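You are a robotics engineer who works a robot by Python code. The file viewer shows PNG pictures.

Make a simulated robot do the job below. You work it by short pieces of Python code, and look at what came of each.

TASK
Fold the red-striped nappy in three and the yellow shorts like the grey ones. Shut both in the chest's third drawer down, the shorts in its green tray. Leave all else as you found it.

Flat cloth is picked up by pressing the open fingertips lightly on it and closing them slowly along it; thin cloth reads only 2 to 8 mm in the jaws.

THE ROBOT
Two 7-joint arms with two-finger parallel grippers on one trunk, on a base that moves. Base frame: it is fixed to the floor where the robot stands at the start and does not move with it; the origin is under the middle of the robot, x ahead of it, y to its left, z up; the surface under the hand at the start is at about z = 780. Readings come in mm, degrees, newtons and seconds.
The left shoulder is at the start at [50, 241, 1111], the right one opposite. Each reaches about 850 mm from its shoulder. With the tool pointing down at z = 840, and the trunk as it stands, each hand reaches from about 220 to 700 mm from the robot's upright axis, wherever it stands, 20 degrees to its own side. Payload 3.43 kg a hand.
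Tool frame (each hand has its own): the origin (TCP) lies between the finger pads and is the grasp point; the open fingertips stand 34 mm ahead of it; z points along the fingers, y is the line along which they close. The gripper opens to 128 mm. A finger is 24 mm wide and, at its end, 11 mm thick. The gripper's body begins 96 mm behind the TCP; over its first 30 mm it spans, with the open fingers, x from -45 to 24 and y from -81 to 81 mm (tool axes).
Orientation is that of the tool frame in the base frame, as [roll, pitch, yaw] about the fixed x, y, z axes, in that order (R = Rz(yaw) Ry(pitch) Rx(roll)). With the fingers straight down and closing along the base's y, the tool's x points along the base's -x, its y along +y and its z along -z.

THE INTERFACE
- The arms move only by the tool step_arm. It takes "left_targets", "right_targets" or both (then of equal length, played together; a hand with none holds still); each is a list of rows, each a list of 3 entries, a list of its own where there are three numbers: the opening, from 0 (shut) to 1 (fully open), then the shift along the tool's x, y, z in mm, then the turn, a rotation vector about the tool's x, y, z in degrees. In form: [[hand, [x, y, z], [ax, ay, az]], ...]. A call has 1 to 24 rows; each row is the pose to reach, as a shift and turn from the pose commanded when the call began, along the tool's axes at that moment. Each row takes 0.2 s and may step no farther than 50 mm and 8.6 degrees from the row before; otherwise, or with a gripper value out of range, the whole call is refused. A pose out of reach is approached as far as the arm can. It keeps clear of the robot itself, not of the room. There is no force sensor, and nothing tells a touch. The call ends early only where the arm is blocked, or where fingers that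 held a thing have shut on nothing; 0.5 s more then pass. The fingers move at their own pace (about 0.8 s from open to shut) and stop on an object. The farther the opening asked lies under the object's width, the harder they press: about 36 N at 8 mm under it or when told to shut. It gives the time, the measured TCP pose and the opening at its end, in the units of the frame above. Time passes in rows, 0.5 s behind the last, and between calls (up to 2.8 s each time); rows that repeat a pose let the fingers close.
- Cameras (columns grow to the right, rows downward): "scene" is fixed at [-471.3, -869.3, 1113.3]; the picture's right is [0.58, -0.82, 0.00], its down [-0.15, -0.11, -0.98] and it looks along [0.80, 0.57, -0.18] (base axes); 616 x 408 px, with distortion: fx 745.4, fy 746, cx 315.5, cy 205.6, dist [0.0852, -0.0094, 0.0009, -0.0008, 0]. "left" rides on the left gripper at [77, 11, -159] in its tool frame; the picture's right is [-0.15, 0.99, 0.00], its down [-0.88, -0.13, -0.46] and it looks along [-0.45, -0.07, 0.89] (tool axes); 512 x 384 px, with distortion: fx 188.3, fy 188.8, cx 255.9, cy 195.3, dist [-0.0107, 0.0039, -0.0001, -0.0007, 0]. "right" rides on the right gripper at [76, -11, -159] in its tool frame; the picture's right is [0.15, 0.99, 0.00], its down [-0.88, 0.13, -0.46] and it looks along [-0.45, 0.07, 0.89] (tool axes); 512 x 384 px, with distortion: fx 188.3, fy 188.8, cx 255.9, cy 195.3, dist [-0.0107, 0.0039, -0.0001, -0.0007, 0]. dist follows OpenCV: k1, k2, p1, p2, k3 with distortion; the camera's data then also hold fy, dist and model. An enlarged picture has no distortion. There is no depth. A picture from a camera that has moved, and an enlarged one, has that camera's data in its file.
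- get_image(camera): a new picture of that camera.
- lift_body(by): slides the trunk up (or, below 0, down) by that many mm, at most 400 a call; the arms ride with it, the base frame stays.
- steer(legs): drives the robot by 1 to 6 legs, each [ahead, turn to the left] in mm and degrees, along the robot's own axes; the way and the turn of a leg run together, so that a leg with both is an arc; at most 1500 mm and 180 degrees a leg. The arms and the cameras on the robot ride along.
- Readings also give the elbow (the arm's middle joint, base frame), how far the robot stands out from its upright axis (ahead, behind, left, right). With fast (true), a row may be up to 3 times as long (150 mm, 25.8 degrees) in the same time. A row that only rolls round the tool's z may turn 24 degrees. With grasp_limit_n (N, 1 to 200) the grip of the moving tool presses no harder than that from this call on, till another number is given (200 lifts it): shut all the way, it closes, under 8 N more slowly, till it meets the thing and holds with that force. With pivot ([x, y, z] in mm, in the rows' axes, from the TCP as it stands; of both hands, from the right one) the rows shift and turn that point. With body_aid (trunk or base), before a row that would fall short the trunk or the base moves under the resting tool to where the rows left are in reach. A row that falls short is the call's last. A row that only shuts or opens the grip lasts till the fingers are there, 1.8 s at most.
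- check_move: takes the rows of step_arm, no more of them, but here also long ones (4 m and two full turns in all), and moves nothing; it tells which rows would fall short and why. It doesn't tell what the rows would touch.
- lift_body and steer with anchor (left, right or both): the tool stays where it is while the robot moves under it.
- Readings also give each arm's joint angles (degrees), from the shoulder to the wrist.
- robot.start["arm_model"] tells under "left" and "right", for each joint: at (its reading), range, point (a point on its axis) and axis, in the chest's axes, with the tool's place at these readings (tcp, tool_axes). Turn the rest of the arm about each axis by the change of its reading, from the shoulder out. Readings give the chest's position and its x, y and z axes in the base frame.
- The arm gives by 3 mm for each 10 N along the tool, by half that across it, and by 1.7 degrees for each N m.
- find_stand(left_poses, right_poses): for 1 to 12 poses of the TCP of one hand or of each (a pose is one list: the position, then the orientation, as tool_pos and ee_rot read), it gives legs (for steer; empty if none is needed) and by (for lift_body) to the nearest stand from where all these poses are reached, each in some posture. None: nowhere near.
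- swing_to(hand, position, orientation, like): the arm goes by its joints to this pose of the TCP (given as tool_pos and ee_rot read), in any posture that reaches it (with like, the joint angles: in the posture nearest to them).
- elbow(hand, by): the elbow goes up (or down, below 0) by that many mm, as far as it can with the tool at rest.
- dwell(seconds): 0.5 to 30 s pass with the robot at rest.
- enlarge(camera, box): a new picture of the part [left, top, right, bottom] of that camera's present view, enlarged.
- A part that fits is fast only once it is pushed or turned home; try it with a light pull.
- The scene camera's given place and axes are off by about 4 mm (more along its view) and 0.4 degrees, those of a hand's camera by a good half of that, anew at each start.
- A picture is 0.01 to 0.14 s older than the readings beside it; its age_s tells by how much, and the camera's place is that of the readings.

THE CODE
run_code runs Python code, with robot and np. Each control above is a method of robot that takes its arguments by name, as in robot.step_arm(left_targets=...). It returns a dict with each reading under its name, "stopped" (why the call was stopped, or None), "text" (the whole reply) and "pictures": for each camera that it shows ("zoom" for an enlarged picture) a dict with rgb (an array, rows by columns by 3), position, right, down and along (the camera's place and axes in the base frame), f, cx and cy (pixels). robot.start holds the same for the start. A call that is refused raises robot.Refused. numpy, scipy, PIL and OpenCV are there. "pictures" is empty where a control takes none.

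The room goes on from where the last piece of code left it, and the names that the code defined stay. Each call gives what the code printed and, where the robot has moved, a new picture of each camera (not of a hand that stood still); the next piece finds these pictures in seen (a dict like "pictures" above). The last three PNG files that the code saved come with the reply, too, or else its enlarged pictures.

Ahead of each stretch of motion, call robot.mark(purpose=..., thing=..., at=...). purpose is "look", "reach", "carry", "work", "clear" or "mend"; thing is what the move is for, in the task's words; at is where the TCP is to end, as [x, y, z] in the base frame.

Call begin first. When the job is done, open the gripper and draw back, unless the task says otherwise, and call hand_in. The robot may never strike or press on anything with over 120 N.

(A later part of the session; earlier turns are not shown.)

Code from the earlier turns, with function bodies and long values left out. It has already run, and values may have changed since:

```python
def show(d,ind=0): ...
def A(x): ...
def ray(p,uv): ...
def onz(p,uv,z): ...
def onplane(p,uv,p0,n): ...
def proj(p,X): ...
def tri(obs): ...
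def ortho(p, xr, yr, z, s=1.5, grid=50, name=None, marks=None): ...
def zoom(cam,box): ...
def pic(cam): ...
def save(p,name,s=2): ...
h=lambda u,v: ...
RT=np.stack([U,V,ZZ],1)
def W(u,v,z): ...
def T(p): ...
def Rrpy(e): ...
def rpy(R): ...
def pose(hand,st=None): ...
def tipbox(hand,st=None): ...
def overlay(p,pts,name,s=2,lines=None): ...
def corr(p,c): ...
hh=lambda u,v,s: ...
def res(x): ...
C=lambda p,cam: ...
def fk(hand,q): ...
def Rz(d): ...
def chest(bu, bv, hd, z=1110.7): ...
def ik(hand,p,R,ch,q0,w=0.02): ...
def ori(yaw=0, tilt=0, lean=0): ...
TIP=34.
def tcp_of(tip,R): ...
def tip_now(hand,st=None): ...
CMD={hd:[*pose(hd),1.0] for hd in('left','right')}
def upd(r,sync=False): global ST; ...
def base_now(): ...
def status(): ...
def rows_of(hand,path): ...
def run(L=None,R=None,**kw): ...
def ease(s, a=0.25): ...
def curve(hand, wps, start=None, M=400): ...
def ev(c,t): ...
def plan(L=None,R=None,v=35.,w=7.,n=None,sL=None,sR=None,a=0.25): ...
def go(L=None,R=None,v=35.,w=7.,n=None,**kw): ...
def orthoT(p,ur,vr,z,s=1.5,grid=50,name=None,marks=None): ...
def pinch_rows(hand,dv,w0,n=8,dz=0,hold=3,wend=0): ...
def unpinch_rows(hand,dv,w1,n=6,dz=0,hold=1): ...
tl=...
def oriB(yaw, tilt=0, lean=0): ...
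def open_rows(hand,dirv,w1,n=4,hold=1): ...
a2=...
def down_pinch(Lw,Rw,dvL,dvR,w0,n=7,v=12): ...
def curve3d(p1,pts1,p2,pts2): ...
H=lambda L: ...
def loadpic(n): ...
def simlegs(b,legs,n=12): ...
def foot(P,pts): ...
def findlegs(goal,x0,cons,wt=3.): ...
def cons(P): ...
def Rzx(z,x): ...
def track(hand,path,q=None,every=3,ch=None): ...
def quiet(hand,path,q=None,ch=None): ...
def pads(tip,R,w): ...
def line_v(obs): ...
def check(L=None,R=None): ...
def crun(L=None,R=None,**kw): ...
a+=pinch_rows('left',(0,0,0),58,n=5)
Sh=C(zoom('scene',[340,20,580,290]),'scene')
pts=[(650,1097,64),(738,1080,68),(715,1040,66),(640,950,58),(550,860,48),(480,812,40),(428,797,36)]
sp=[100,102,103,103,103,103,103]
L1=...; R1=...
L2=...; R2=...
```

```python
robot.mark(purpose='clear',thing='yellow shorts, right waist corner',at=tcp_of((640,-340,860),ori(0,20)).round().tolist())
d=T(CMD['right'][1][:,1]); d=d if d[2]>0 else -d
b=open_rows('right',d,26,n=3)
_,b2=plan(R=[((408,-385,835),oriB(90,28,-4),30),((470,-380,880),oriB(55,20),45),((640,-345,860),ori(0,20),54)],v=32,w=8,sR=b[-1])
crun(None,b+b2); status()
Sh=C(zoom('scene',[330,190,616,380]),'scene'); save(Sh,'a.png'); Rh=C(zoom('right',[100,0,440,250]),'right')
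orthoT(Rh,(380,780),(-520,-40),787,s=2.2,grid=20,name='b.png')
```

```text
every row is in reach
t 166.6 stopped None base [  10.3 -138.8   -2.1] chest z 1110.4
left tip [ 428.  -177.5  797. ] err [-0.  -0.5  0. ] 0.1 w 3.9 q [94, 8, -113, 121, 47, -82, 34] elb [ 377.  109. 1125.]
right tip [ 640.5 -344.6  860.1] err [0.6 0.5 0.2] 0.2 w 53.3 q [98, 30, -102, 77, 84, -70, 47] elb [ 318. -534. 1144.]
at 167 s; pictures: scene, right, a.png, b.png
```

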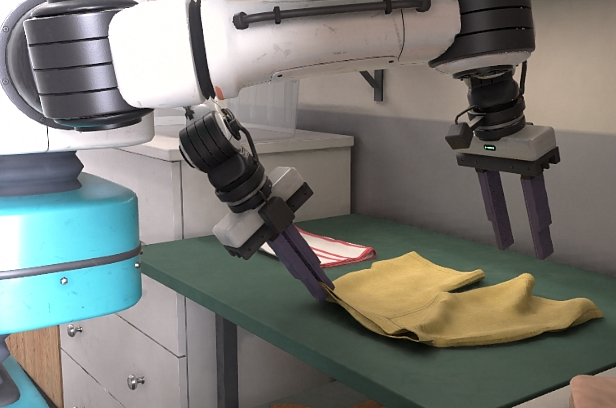

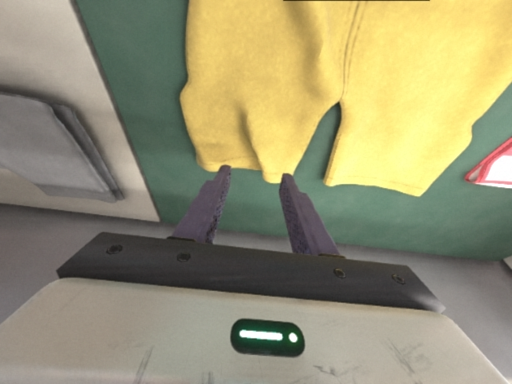

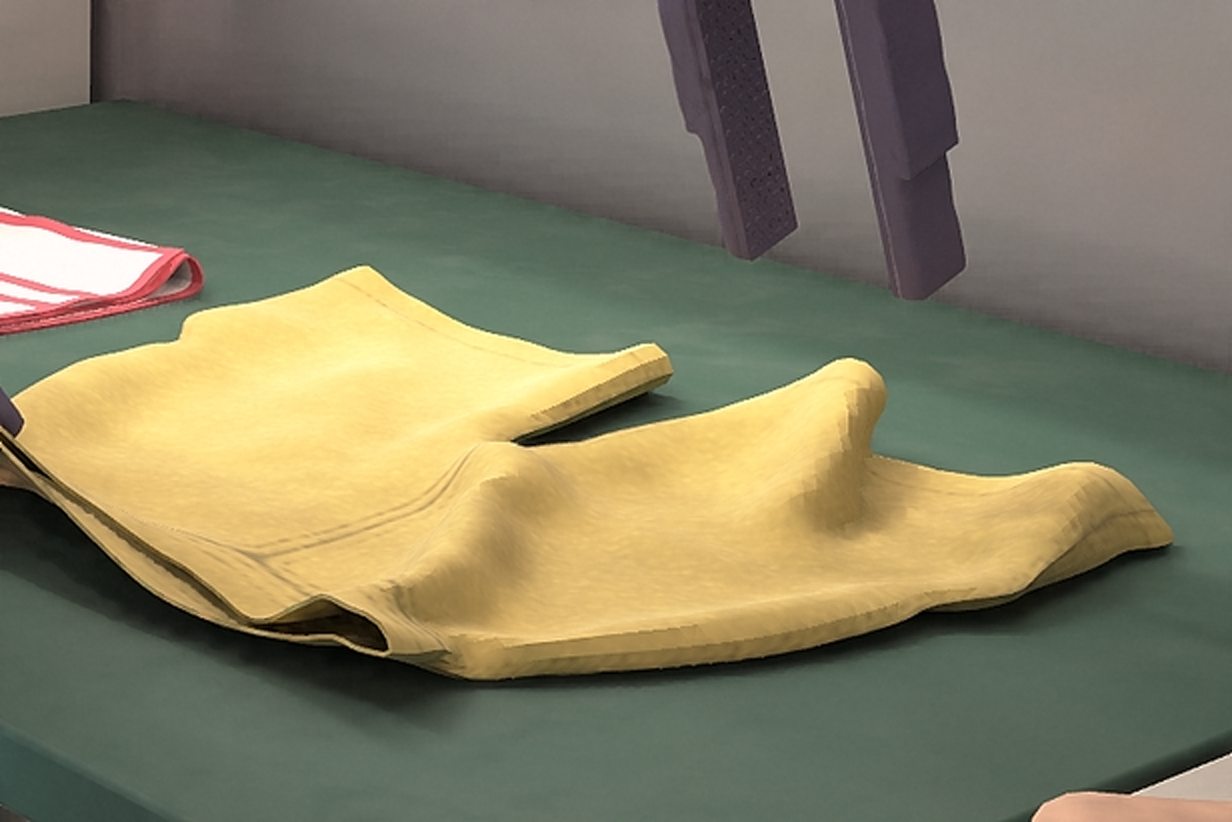

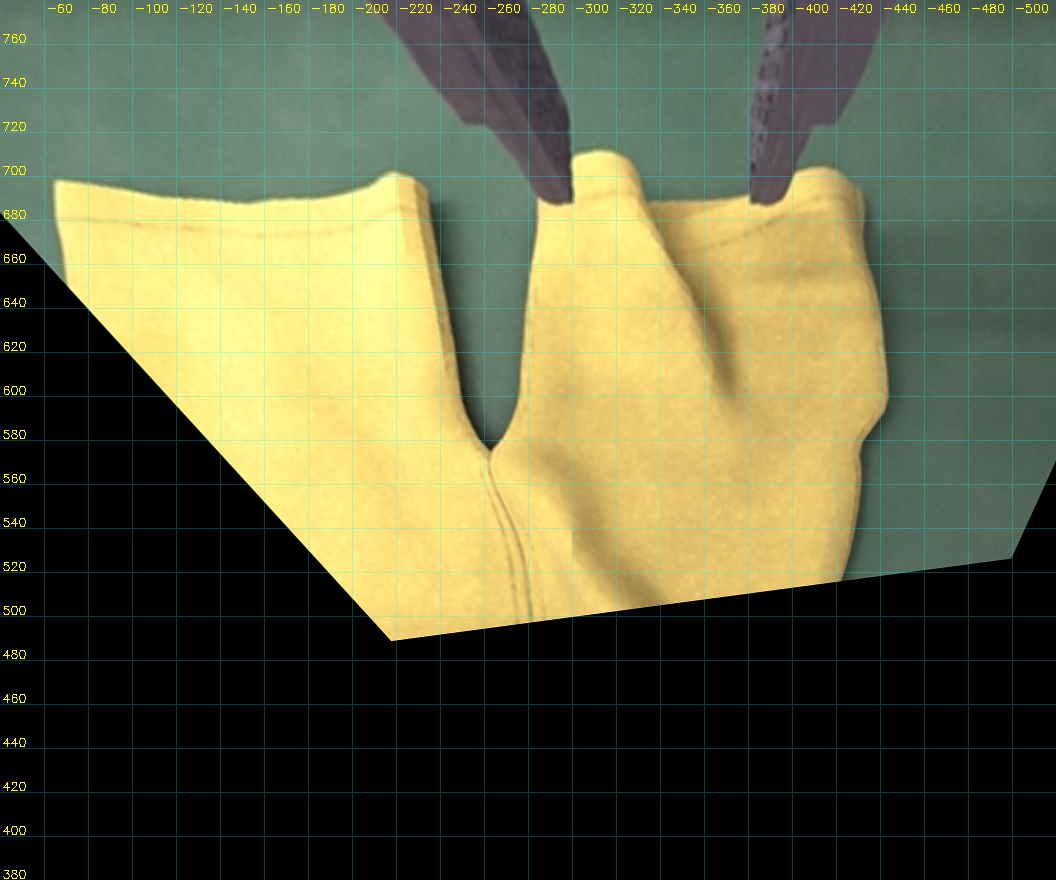

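```python
R20=ori(0,20)
robot.mark(purpose='work',thing='yellow shorts, smooth the right leg',at=tcp_of((660,-370,787),R20).round().tolist())
_,b=plan(R=[((660,-342,815),R20,66),((660,-342,786.2),R20,66)],v=16)
n=7
for i in range(1,n+2):
    s=np.clip((i-1)/n,0,1); b.append((tcp_of((660,-342-28*s,786.2),R20),R20,(66+32*min(1,i/n))/128))
_,b2=plan(R=[((660,-370,830),R20,90),((660,-250,870),ori(0,24),60),((668,-112,850),ori(0,28),50)],v=35,sR=b[-1])
crun(None,b); robot.mark(purpose='reach',thing='yellow shorts, left hem corner',at=tcp_of((668,-105,789),ori(0,28)).round().tolist())
status(); crun(None,b2); status()
Sh=C(zoom('scene',[330,190,616,380]),'scene'); save(Sh,'a.png'); Rh=C(zoom('right',[0,0,340,250]),'right')
orthoT(Rh,(480,780),(-520,-40),787,s=2.2,grid=20,name='b.png')
Lh=C(zoom('left',[200,20,440,250]),'left'); orthoT(Lh,(380,780),(-520,-40),787,s=2.2,grid=20,name='c.png')
```

```text
every row is in reach
t 170.1 stopped None base [  10.3 -138.8   -2.1] chest z 1108.3
left tip [ 427.8 -177.4  797.1] err [-0.1 -0.4  0.1] 0.1 w 3.9 q [94, 8, -113, 121, 47, -82, 34] elb [ 377.  109. 1125.]
right tip [ 659.8 -369.9  786.5] err [-0.2  0.1  0.4] 0.2 w 98.0 q [90, 29, -104, 69, 82, -62, 42] elb [ 322. -530. 1105.]
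every row is in reach
t 173.1 stopped None base [  10.3 -138.8   -2.1] chest z 1109.9
left tip [ 427.9 -177.5  797. ] err [-0.1 -0.5  0. ] 0.1 w 3.9 q [94, 8, -113, 121, 47, -82, 34] elb [ 377.  109. 1125.]
right tip [ 667.7 -111.9  850.1] err [-0.3  0.2  0.1] 0.1 w 49.9 q [94, -6, -104, 53, 77, -67, 62] elb [ 355. -345. 1129.]
at 173 s; pictures: scene, right, a.png, b.png, c.png
```

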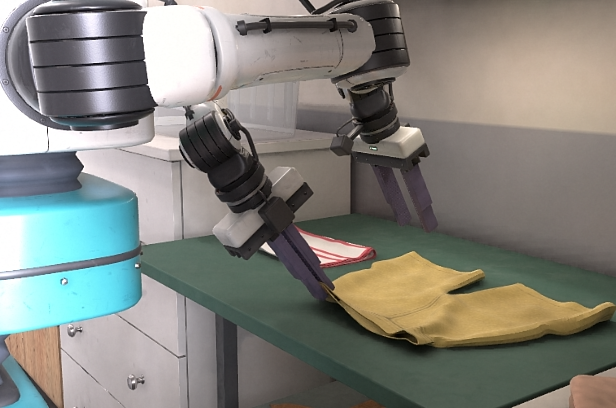

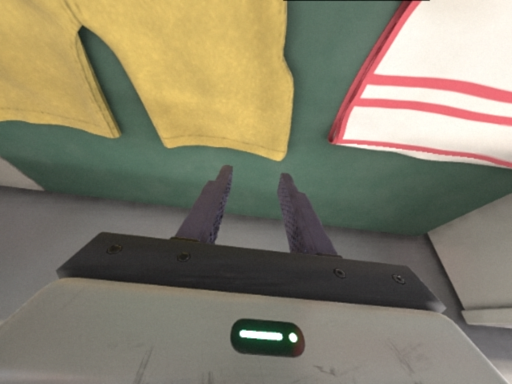

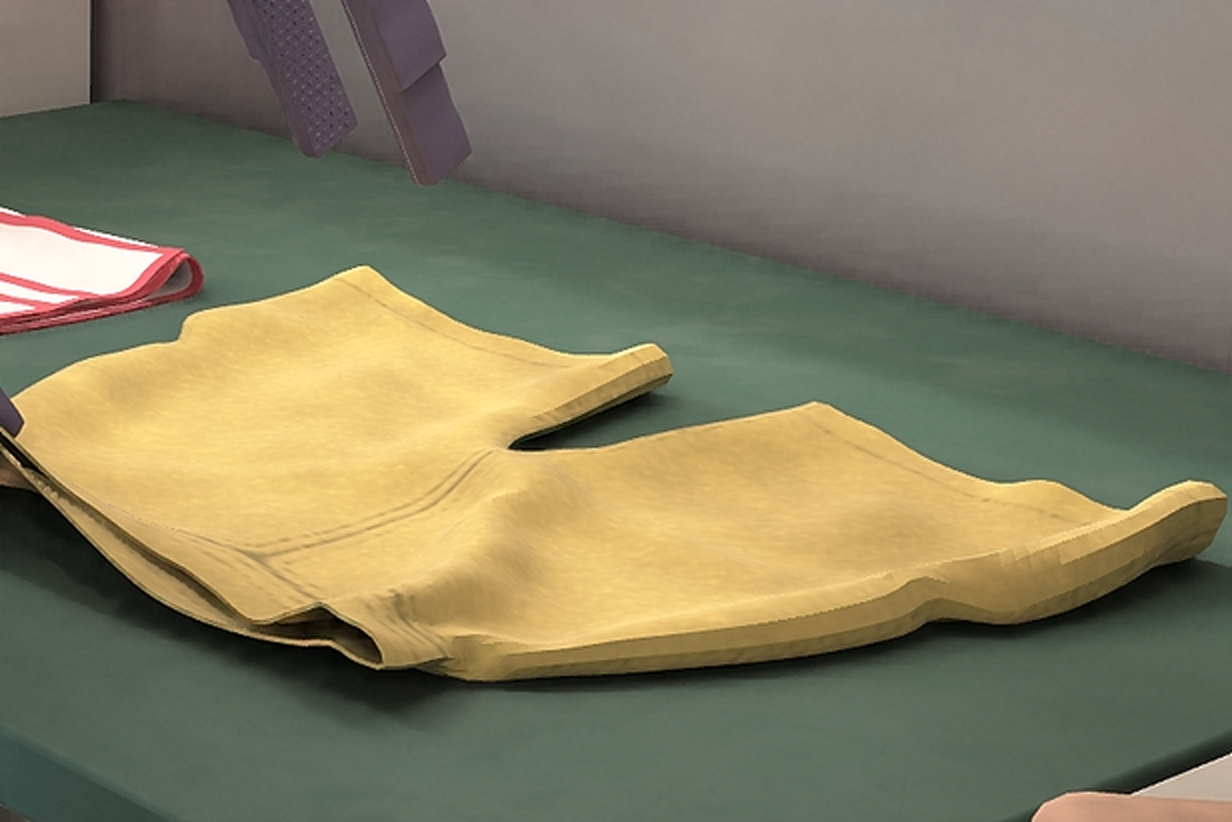

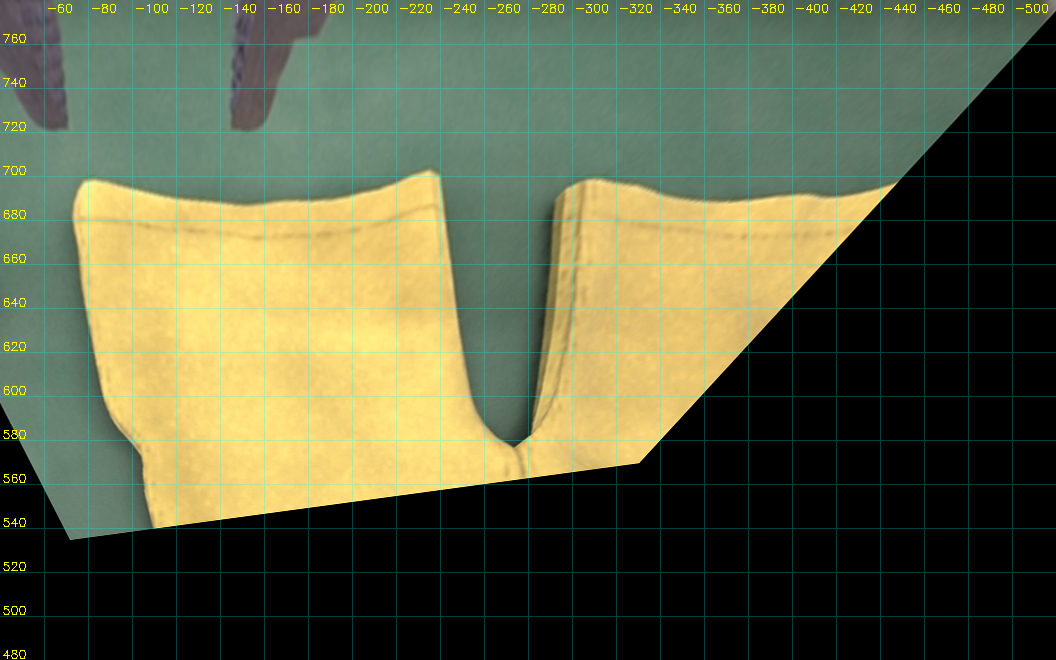

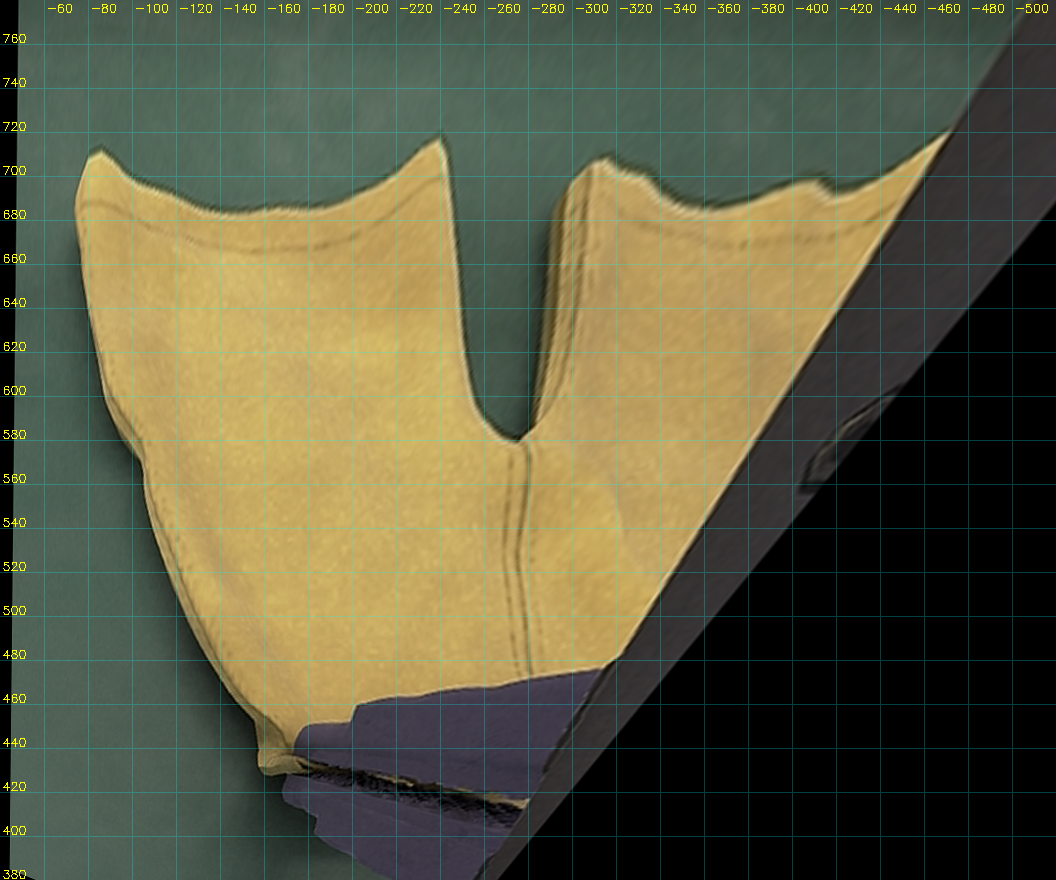

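```python
print('right hem corner',T(onz(Sh,[h(1222,520),h(1200,483)],795)).round(0),T(onz(Sh,h(1200,483),805)).round(0),'waist corner',T(onz(Sh,h(385,662),786)).round(0))
R28=ori(0,28)
_,b=plan(R=[((668,-90,820),R28,42),((668,-90,787.5),R28,42)],v=14)
sv=list(CMD['right']); CMD['right']=list(b[-1]); b+=pinch_rows('right',(0,-16,0),42,n=7); CMD['right']=sv
crun(None,b); status()
save(zoom('scene',[350,210,480,300]),'a.png'); save(zoom('right',[176,90,336,220]),'b.png'); save(zoom('left',[320,20,420,110]),'c.png')
```

```text
right hem corner [[ 695. -444.  795.]
 [ 722. -419.  795.]] [[ 694. -437.  805.]] waist corner [[ 426. -363.  786.]]
every row is in reach
t 177.2 stopped None base [  10.3 -138.8   -2.1] chest z 1109.9
left tip [ 427.8 -177.4  797.2] err [-0.3 -0.4  0.1] 0.1 w 3.9 q [94, 8, -113, 121, 47, -82, 34] elb [ 377.  109. 1125.]
right tip [ 667.7 -104.6  789.7] err [-0.5  1.3  2.1] 0.4 w 2.9 q [88, -8, -105, 49, 72, -62, 64] elb [ 353. -332. 1091.]
at 177 s; pictures: scene, right, a.png, b.png, c.png
```

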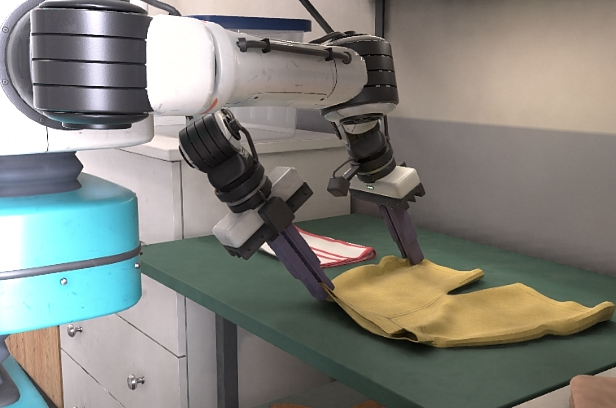

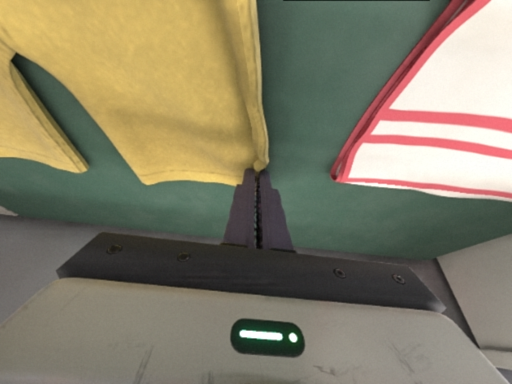

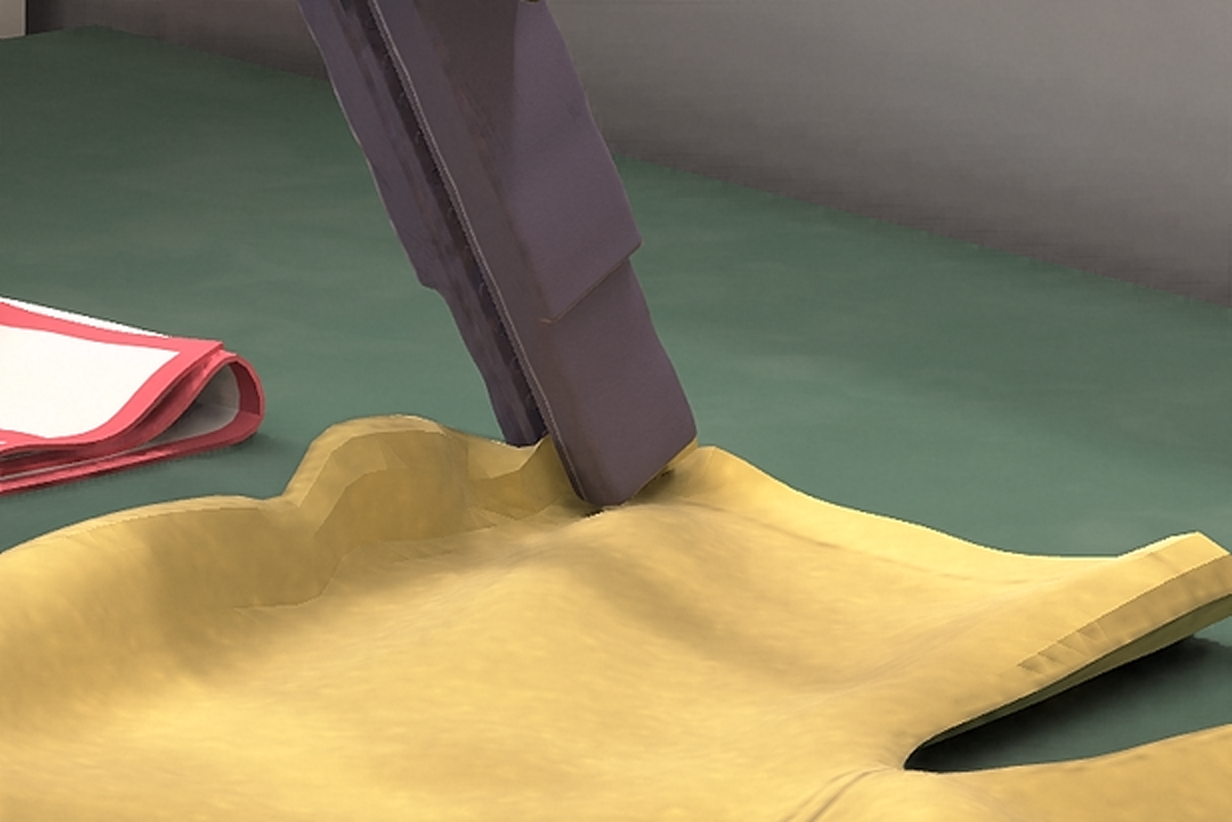

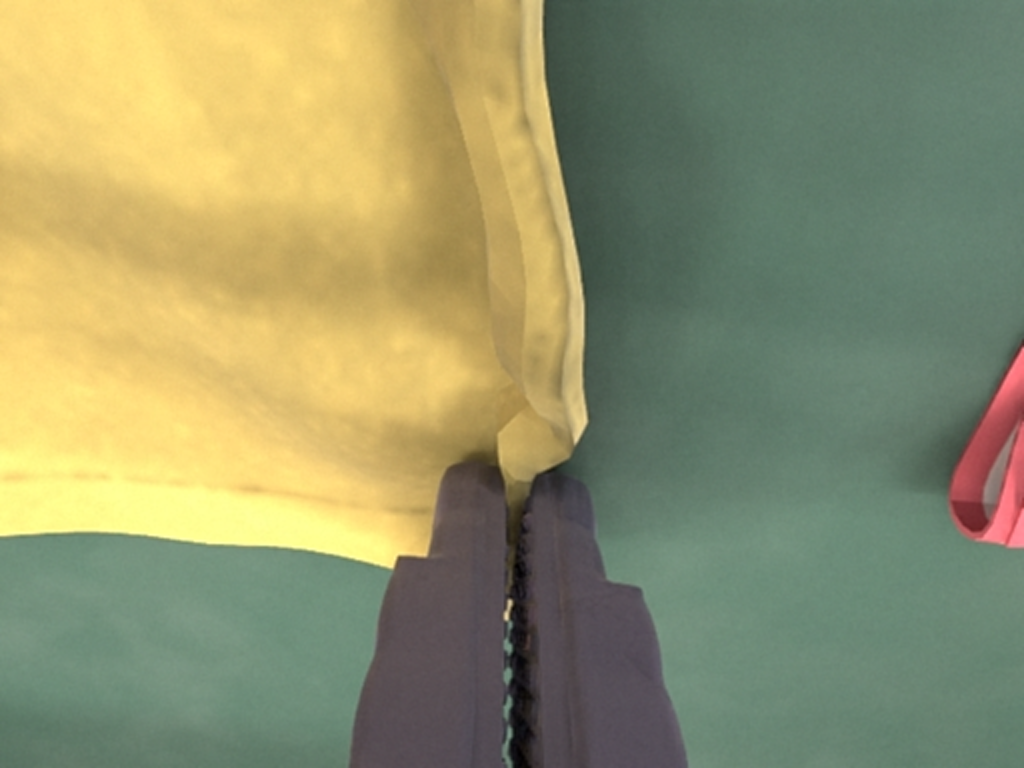

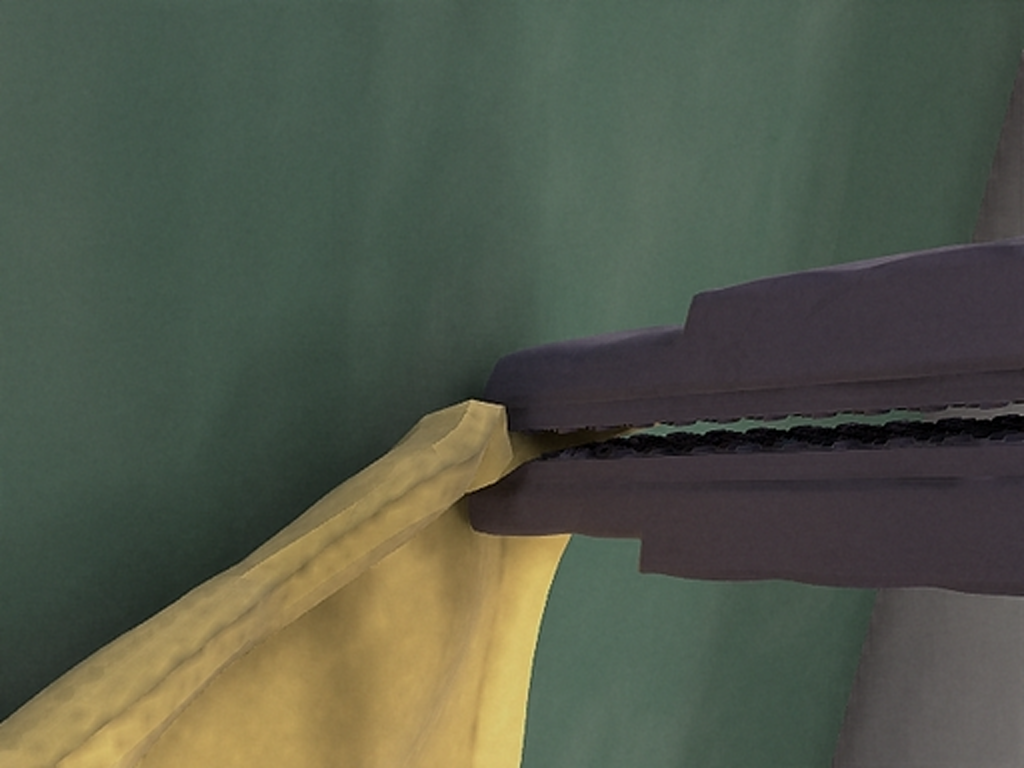

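```python
def arcs(ths):
    Lw=[];Rw=[]
    for th in ths:
        s=th/180; c,sn=np.cos(np.radians(th)),np.sin(np.radians(th))
        tl=36+22*sn+6*s
        Lw.append(((428+3*sn,-274+97*c,797+10*s+72*sn),oriB(-90-0*s,tl,-6+10*s)@Rz(ROLL*165*s),0))
        Rw.append(((668,-261+155*c,789+22*s+128*sn),ori(0,28-8*s,0) if False else oriB(0,28-10*s,32*s),0))
    return Lw,Rw
for ROLL in(1,-1):
    Lw,Rw=arcs([90]); print(ROLL,T(Lw[0][1][:,0]).round(2))
ROLL=1 if T(( oriB(-90,58,0)@Rz(82))[:,0])[2]>0 else -1
Lw,Rw=arcs([30,60,90,120,150,176])
L_,R_=plan(L=Lw,R=Rw,v=30,w=8.4,a=0.12); print(len(L_))
track('left',L_,every=4); track('right',R_,every=4); check(L_,R_)
```

```text
1 [0.48 0.13 0.87]
-1 [-0.48  0.13 -0.87]
24
left 0 0 [95, 7, -113, 122, 47, -83, 33] [ 377.  107. 1127.]
left 4 0 [102, -3, -117, 123, 46, -89, 20] [ 369.   53. 1167.]
left 8 0 [110, -18, -119, 116, 51, -93, -2] [ 338.  -24. 1199.]
left 12 0 [95, -22, -112, 103, 42, -105, -47] [ 342.  -46. 1127.]
left 15 4 [66, -22, -96, 91, 11, -114, -100] [316. -46. 994.]
left 16 9 [56, -22, -90, 90, -2, -113, -119] [293. -46. 953.]
left 17 17 [57, -22, -90, 89, 2, -111, -125] [297. -46. 958.]
left 18 24 [58, -22, -90, 87, 6, -109, -131] [300. -46. 964.]
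left 19 29 [60, -22, -90, 86, 10, -107, -138] [303. -46. 968.]
left 20 32 [61, -22, -90, 85, 14, -106, -144] [306. -46. 974.]
left 21 34 [62, -22, -90, 84, 17, -104, -150] [309. -46. 978.]
left 22 35 [63, -22, -90, 83, 20, -103, -153] [310. -46. 981.]
left 23 35 [63, -22, -90, 82, 20, -103, -155] [311. -46. 982.]
right 0 0 [88, -8, -105, 49, 73, -62, 63] [ 353. -333. 1092.]
right 4 0 [93, 0, -100, 58, 78, -65, 59] [ 358. -378. 1124.]
right 8 0 [97, 14, -94, 66, 85, -66, 50] [ 349. -451. 1145.]
right 12 0 [96, 28, -89, 69, 93, -67, 35] [ 323. -525. 1138.]
right 16 0 [90, 38, -85, 64, 102, -68, 17] [ 298. -567. 1111.]
right 20 0 [82, 39, -81, 51, 110, -68, -1] [ 293. -571. 1076.]
right 23 0 [78, 37, -79, 45, 113, -69, -7] [ 296. -563. 1061.]
left hand would fall short: row 14, 15, 16, 17, 18, 19, 20, 21, 22, 23, 24 (row 14: the arm would meet the robot's body; short by 15.0 mm and 8.0 degrees; no clear posture reaches the last pose from here; it does with the tool turned by [-15.0, 19.0, -18.0] degrees about the base axes; with body_aid the robot looks for a place from which the rows are in reach)
at 177 s; pictures: scene
```

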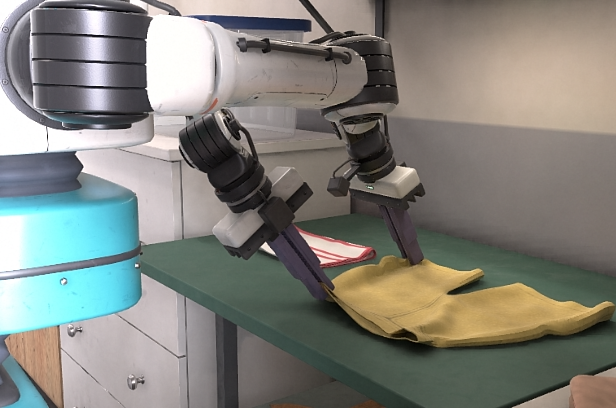

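```python
def arcs(ths,t1=22,l1=-20,tm=8,roll=165):
    Lw=[];Rw=[]
    for th in ths:
        s=th/180; c,sn=np.cos(np.radians(th)),np.sin(np.radians(th))
        Lw.append(((428+3*sn,-274+97*c,797+10*s+72*sn),oriB(-90,36+(t1-36)*s+tm*sn,-6+(l1+6)*s)@Rz(roll*s),0))
        Rw.append(((668,-261+155*c,789+22*s+128*sn),oriB(0,28-10*s,32*s),0))
    return Lw,Rw
for t1,l1,tm in[(30,-15,8),(25,-20,8),(20,-25,5)]:
    Lw,Rw=arcs([30,60,90,120,150,176],t1,l1,tm)
    L_,R_=plan(L=Lw,R=Rw,v=30,w=8.4,a=0.12); q,e,el,Q=quiet('left',L_); print(t1,l1,len(L_),e,q.round(),Q[:,1].min().round()); check(L_,R_)
```

```text
30 -15 22 0 [ 108.  -22. -117.   88.   71.  -56. -131.] -22.0
every row is in reach
25 -20 22 0 [ 113.  -20. -121.   90.   76.  -43. -131.] -20.0
every row is in reach
20 -25 22 0 [ 110.  -14. -121.   91.   77.  -38. -135.] -14.0
every row is in reach
at 177 s; pictures: scene
```

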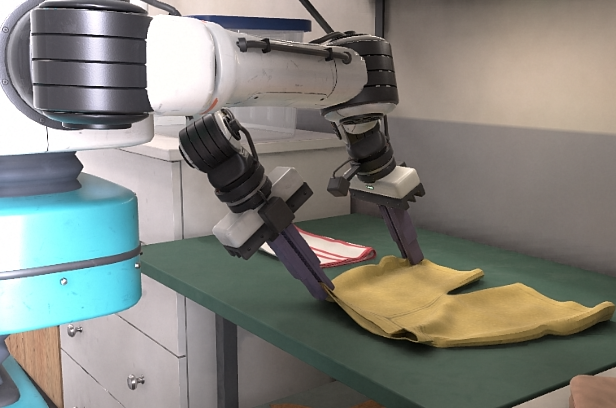

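```python
Lw,Rw=arcs([30,60,90,120,150,174],28,-18,8)
L_,R_=plan(L=Lw,R=Rw,v=30,w=8.2,a=0.15); print(len(L_))
robot.mark(purpose='work',thing='yellow shorts, fold leg on leg',at=tcp_of(Rw[-1][0],Rw[-1][1]).round().tolist())
crun(L_,R_); status()
Sh=C(zoom('scene',[370,220,616,380]),'scene'); save(Sh,'a.png')
Rh=C(pic('right'),'right'); Lh=C(pic('left'),'left')
orthoT(Rh,(380,740),(-520,-200),792,s=2.6,grid=20,name='b.png'); orthoT(Lh,(380,740),(-520,-200),792,s=2.6,grid=20,name='c.png')
```

```text
23
every row is in reach
t 182.2 stopped None base [  10.3 -138.8   -2.1] chest z 1110.4
left tip [ 428.7 -370.7  814.5] err [0.3 0.  0.2] 0.5 w 3.6 q [102, -16, -112, 91, 64, -59, -131] elb [ 351.  -17. 1162.]
right tip [ 668.4 -414.8  823.5] err [ 0.2  0.4 -0.1] 0.3 w 2.9 q [80, 38, -82, 47, 114, -67, -6] elb [ 295. -566. 1067.]
at 182 s; pictures: scene, right, left, a.png, b.png, c.png
```

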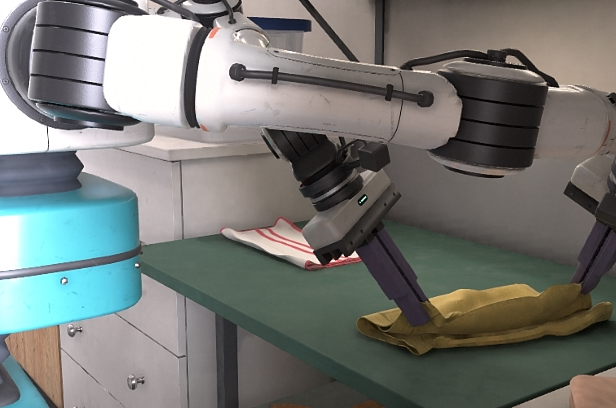

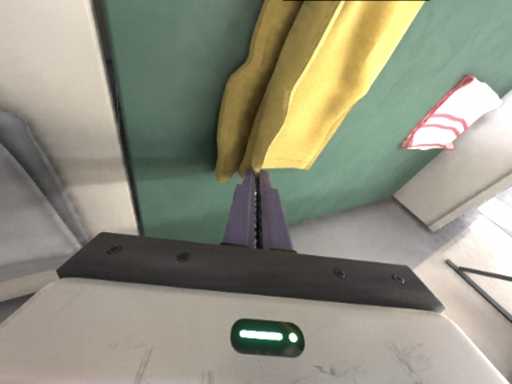

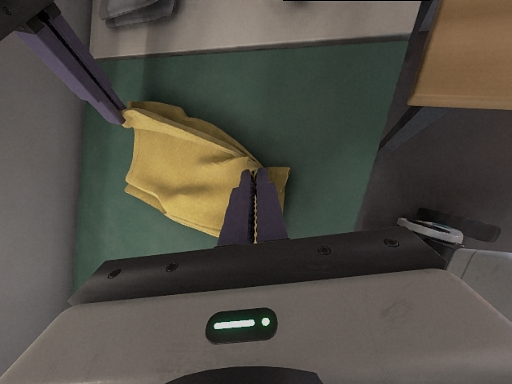

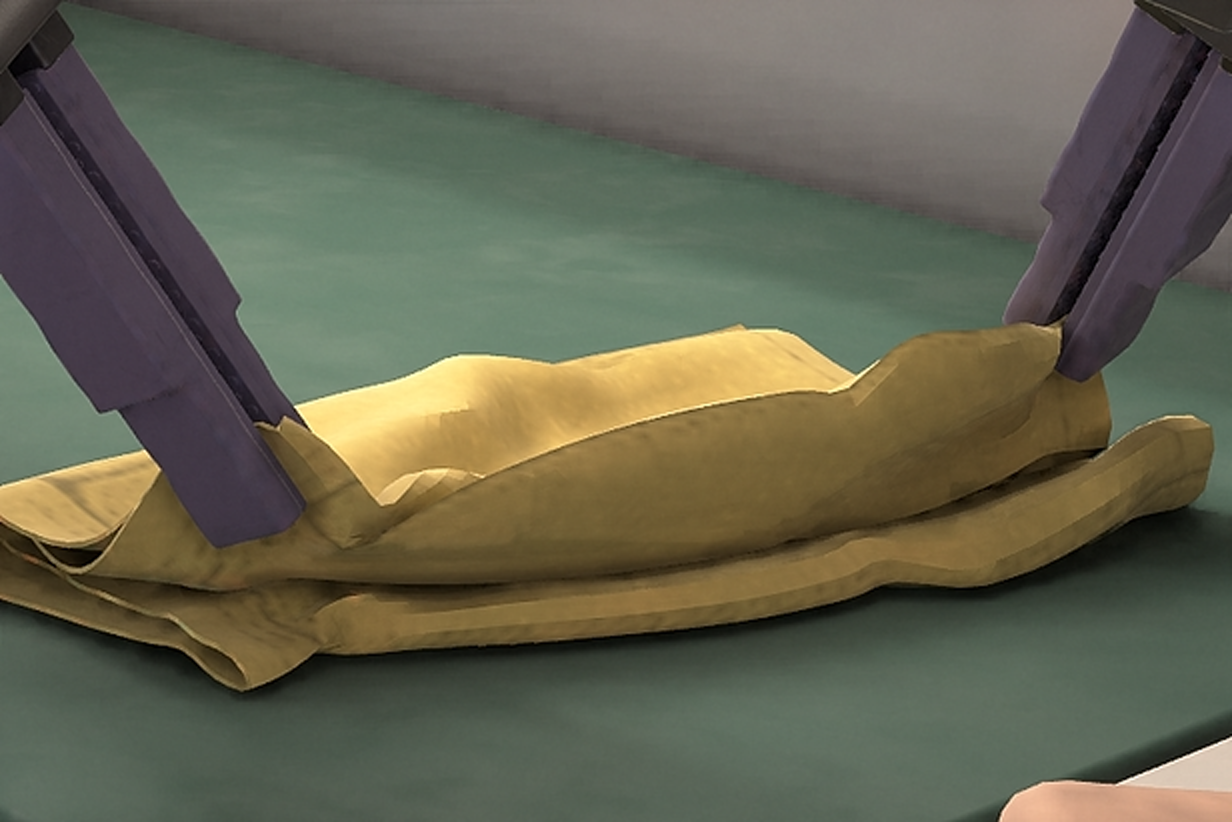

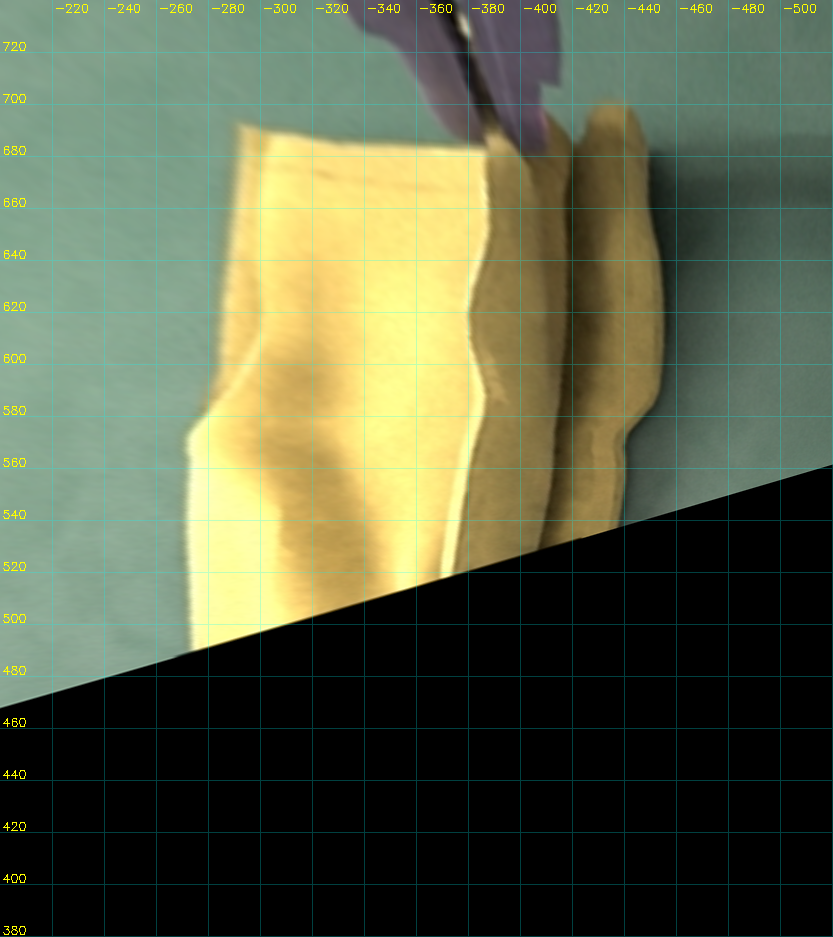

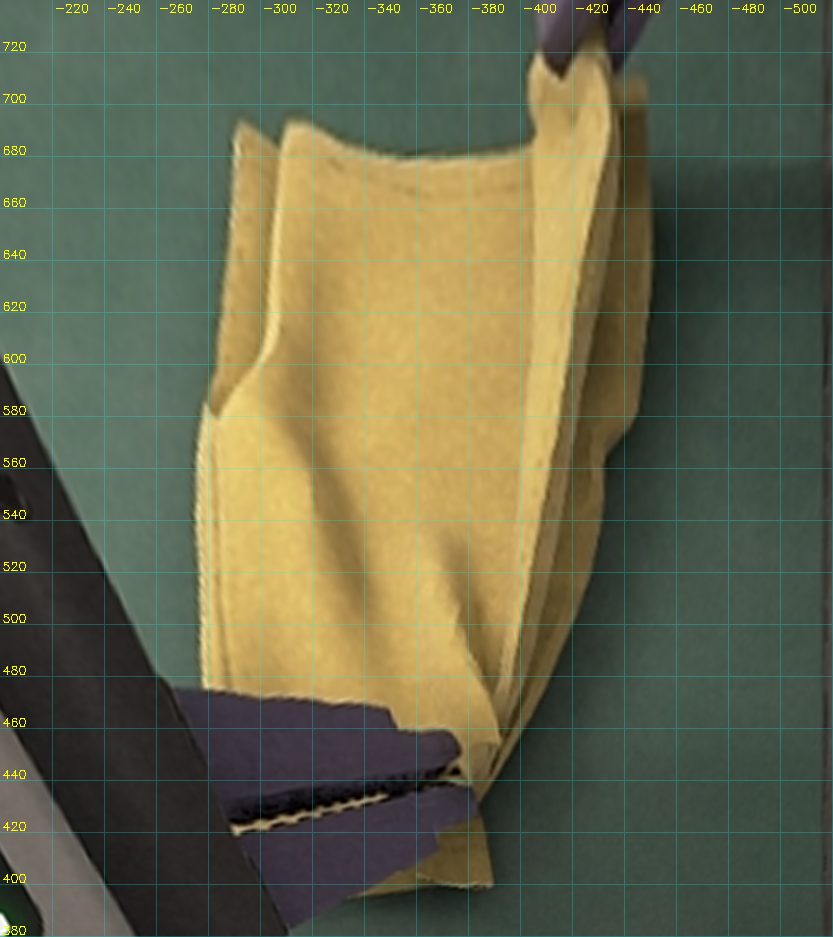

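```python
RLe=oriB(-90,32,-14)@Rz(172); RRe=oriB(0,15,45)
L_,R_=plan(L=[((427,-374,803),RLe,0)],R=[((668,-436,812),RRe,0)],v=10,w=4)
crun(L_,R_); status()
save(zoom('scene',[370,220,616,380]),'a.png')
robot.mark(purpose='clear',thing='yellow shorts',at=tcp_of((640,-470,880),ori(0,10)).round().tolist())
def upaxis(hand):
    d=T(CMD[hand][1][:,1]); return d if d[2]>0 else -d
a=open_rows('left',upaxis('left'),24,n=3); b=open_rows('right',upaxis('right'),24,n=3)
tl=T(a[-1][0]+a[-1][1][:,2]*TIP); tr=T(b[-1][0]+b[-1][1][:,2]*TIP)
a2,b2=plan(L=[(tl-T(RLe[:,2])*35+A((-8,0,0)),RLe,26),((420,-300,880),oriB(-90,18,-14)@Rz(130),36)],R=[(tr-T(RRe[:,2])*32+A((0,-8,0)),RRe,26),((640,-470,890),oriB(0,10,15),36)],v=25,w=8,sL=a[-1],sR=b[-1])
crun(a+a2,b+b2); status()
Sh=C(zoom('scene',[350,230,616,380]),'scene'); save(Sh,'b.png')
orthoT(C(pic('left'),'left'),(380,740),(-520,-200),795,s=2.6,grid=20,name='c.png')
```

```text
right hand would fall short: row 4, 5 (row 4: the arm is stretched; short by 8.0 mm and 3.0 degrees; no clear posture reaches the last pose from here; it does with the base 100.0 mm ahead and 0.0 to the left; it does with the tool turned by [-2.0, -22.0, -20.0] degrees about the base axes; with body_aid the robot looks for a place from which the rows are in reach)
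Traceback (most recent call last):
  File "code78", line 3, in <module>
    crun(L_,R_); status()
    ~~~~^^^^^^^
  File "code66", line 8, in crun
    if not check(L,R): raise RuntimeError('not in reach')
                       ^^^^^^^^^^^^^^^^^^^^^^^^^^^^^^^^^^
RuntimeError: not in reach
at 182 s; pictures: scene
```

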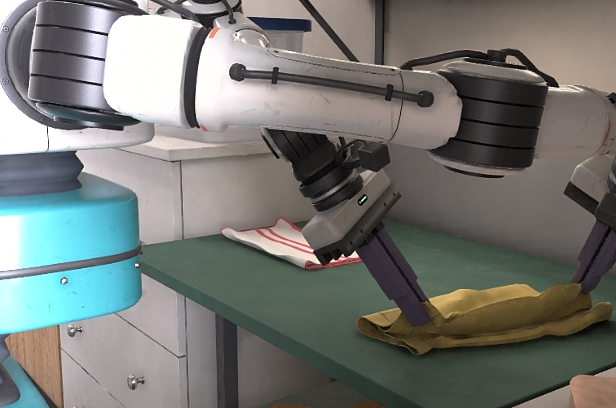

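```python
RLe=oriB(-90,31,-15)@Rz(172); RRe=oriB(0,27,42)
L_,R_=plan(L=[((427,-374,803),RLe,0)],R=[((668,-436,813),RRe,0)],v=10,w=4)
def upaxis(R):
    d=T(R[:,1]); return d if d[2]>0 else -d
def open_from(s,w1,n=3,hold=1):
    p,R,o=s; return [(p+RT@upaxis(R)*(w1/2)*min(1,i/n),R,w1/128*min(1,i/n)) for i in range(1,n+hold+1)]
a=open_from(L_[-1],24); b=open_from(R_[-1],24)
tl=T(a[-1][0]+a[-1][1][:,2]*TIP); tr=T(b[-1][0]+b[-1][1][:,2]*TIP)
FL,FR=oriB(-90,0,-28),oriB(90,0,15)
a2,b2=plan(L=[(tl-T(RLe[:,2])*38+A((-8,0,0)),RLe,26),((440,-310,885),oriB(-90,16,-22)@Rz(100),40),((545,-318,870),FL,60)],R=[(tr-T(RRe[:,2])*35+A((0,-8,0)),RRe,26),((625,-465,885),oriB(35,12,28),40),((565,-415,870),FR,60)],v=25,w=8.4,sL=a[-1],sR=b[-1],a=0.12)
print(len(a2))
if not check(L_+a+a2,R_+b+b2): raise RuntimeError
run(L_,R_); save(zoom('scene',[370,220,616,380]),'a.png')
robot.mark(purpose='clear',thing='yellow shorts, let go and come over the cross-fold line',at=tcp_of((565,-415,870),FR).round().tolist())
run(a,b); run(a2,b2); status()
Sh=C(zoom('scene',[350,230,616,380]),'scene'); save(Sh,'b.png')
i1=orthoT(C(pic('left'),'left'),(380,740),(-490,-240),795,s=2.4,grid=20); i2=orthoT(C(pic('right'),'right'),(380,740),(-490,-240),795,s=2.4,grid=20); save(np.hstack([i1,i2]),'c.png',1)
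```

```text
28
every row is in reach
t 192.0 stopped None base [  10.3 -138.8   -2.1] chest z 1110.7
left tip [ 544.8 -318.4  870.6] err [-0.2 -0.3  0.6] 0.3 w 59.8 q [73, -6, -57, 56, 71, -84, -34] elb [ 361.   35. 1032.]
right tip [ 565.  -415.4  870.3] err [ 0.1 -0.5  0.3] 0.3 w 59.8 q [88, 42, -83, 68, 100, -89, -66] elb [ 283. -586. 1105.]
at 192 s; pictures: scene, right, left, a.png, b.png, c.png
```

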